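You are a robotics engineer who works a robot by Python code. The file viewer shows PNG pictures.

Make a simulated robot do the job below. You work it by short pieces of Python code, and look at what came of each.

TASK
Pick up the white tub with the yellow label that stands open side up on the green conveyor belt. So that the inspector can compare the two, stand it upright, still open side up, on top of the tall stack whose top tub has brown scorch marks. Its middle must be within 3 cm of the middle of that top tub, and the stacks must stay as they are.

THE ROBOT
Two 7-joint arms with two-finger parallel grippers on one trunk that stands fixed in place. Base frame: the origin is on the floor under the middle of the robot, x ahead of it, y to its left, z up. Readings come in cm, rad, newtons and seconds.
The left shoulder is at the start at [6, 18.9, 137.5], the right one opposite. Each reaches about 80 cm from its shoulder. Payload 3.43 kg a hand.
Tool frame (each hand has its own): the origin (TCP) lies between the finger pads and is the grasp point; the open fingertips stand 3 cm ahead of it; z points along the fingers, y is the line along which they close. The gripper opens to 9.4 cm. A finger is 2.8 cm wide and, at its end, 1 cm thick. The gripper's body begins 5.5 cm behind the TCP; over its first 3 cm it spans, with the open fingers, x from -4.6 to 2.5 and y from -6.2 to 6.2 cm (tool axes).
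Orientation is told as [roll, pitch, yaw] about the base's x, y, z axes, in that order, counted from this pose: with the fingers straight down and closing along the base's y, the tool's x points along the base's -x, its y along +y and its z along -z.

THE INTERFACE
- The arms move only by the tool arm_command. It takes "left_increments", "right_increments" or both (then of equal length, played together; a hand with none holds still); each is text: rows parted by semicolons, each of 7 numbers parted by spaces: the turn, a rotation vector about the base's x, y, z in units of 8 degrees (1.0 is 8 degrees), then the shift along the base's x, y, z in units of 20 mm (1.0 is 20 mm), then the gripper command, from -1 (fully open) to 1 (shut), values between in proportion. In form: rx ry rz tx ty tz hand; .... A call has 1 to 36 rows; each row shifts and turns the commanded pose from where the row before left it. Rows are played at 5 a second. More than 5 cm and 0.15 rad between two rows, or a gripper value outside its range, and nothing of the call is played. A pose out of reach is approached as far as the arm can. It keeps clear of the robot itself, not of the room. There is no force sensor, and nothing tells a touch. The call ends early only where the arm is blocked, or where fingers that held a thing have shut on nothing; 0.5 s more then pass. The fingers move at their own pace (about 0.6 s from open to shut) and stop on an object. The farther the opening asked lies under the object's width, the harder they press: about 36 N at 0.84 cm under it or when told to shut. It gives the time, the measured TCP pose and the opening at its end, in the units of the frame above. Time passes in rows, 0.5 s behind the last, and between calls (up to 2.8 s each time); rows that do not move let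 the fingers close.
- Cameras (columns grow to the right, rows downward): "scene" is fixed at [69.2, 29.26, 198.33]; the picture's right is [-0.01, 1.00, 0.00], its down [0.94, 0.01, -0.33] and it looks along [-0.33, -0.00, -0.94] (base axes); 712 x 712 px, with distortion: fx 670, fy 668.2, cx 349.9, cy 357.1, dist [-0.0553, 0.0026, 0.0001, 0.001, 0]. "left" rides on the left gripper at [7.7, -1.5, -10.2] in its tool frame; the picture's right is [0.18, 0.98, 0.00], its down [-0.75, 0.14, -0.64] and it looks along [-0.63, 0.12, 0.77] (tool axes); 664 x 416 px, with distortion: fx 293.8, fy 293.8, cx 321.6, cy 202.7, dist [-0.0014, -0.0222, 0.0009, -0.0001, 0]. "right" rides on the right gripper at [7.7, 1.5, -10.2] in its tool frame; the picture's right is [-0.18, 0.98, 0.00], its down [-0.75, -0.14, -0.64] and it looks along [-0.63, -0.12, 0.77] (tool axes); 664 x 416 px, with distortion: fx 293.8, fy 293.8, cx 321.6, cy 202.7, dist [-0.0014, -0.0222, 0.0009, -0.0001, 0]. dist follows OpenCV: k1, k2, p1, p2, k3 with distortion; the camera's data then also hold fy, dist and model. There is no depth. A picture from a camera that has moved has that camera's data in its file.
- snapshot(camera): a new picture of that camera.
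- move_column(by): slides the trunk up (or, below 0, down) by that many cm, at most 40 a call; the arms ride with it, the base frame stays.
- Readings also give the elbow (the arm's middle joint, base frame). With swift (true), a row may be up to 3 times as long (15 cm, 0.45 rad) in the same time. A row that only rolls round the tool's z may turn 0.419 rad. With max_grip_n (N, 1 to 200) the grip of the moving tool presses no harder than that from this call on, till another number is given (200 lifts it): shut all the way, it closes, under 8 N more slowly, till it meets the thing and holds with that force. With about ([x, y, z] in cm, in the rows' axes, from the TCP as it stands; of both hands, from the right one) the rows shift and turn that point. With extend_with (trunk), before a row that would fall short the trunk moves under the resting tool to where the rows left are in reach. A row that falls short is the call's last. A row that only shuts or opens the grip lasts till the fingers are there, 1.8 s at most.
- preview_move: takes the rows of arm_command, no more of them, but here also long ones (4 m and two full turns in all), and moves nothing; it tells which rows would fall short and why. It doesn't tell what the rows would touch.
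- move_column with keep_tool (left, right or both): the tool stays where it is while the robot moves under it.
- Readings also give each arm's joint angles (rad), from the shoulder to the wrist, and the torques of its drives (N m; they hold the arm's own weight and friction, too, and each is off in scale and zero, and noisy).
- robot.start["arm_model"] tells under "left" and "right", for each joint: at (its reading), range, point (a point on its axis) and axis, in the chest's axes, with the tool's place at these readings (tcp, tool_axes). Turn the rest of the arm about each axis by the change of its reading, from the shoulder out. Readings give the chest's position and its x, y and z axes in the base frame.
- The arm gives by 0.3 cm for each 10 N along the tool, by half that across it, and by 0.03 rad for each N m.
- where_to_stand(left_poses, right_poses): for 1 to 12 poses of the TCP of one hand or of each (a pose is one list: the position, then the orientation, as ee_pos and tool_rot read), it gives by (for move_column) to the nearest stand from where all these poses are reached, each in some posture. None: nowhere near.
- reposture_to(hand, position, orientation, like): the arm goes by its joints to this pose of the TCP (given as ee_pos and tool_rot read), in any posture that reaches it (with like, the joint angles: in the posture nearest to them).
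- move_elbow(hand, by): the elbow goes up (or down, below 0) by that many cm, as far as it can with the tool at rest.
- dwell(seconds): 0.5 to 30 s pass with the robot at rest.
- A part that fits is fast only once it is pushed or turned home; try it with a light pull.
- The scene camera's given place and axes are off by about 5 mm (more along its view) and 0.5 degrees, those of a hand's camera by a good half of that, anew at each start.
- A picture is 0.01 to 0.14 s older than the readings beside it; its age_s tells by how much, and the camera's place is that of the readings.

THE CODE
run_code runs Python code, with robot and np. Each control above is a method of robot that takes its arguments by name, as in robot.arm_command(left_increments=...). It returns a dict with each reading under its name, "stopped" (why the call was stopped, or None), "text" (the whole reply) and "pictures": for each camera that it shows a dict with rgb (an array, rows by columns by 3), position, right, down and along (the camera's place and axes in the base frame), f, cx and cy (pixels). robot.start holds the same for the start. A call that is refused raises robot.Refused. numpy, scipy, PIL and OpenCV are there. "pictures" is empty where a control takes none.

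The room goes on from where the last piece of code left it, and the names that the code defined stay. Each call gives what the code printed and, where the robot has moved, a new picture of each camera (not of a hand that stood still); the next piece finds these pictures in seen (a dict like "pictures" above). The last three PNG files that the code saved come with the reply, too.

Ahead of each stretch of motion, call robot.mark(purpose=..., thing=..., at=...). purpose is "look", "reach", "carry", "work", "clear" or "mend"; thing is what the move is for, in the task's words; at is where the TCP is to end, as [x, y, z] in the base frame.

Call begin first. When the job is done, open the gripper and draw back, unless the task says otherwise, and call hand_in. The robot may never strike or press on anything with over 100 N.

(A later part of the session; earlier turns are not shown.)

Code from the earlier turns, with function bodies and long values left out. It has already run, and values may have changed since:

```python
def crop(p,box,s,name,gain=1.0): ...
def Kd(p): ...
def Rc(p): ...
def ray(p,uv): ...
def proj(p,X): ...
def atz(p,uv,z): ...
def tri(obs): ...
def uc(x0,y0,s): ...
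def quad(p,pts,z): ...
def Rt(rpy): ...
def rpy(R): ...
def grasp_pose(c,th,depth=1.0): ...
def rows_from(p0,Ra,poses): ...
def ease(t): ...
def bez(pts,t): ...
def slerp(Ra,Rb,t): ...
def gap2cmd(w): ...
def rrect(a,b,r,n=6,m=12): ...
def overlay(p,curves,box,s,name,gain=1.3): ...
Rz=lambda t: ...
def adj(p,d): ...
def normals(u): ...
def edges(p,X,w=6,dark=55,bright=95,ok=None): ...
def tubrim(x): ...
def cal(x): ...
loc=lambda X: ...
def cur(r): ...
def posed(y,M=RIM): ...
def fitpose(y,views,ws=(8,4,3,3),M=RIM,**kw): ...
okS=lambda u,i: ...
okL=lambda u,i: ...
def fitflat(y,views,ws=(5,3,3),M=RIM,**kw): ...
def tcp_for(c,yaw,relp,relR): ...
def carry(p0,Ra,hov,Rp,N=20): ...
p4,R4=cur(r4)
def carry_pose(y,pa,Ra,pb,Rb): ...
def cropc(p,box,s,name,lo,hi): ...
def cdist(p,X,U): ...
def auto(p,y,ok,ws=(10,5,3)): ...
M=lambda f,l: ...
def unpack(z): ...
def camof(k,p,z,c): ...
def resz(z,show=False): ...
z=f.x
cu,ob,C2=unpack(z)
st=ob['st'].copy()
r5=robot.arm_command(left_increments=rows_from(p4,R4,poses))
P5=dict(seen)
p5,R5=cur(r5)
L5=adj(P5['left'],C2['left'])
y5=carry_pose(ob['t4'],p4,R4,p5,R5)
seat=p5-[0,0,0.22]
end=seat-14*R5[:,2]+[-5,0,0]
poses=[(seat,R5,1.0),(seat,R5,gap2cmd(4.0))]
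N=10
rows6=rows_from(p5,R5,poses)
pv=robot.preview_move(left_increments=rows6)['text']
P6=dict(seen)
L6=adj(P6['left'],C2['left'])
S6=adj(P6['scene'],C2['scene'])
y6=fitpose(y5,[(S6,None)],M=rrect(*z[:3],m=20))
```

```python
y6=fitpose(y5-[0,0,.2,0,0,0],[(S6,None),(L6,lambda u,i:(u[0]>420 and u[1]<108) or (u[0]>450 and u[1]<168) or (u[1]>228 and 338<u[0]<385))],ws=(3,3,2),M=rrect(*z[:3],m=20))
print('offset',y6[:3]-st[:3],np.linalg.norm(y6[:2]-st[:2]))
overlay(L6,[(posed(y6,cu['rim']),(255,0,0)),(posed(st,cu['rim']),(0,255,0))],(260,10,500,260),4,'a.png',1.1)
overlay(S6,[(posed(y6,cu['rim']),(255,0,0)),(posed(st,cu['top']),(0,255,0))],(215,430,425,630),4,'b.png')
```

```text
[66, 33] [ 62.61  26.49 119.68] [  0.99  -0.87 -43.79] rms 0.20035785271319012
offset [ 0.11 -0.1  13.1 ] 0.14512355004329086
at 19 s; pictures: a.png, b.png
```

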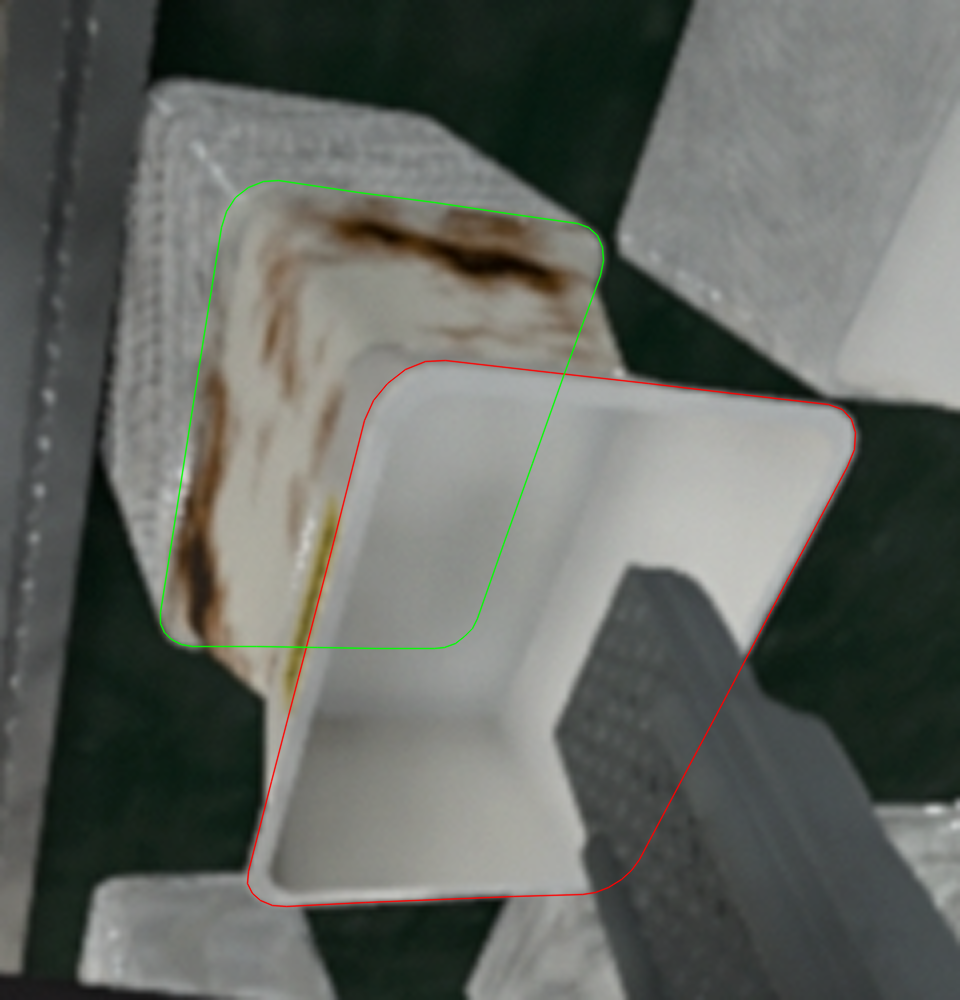

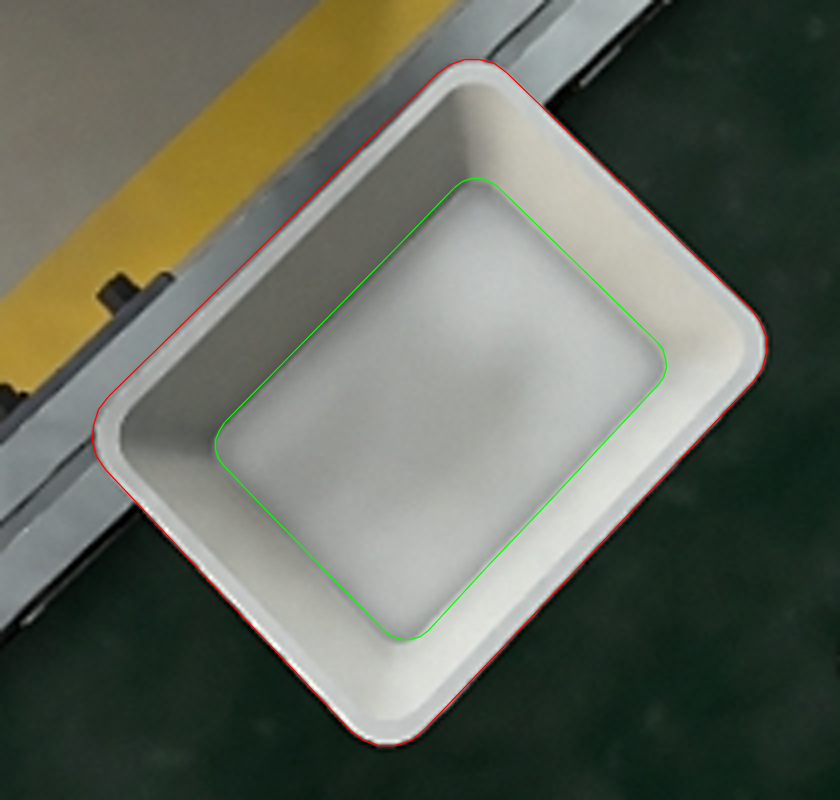

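Request:
hand_in()

```text
Handed in.
```

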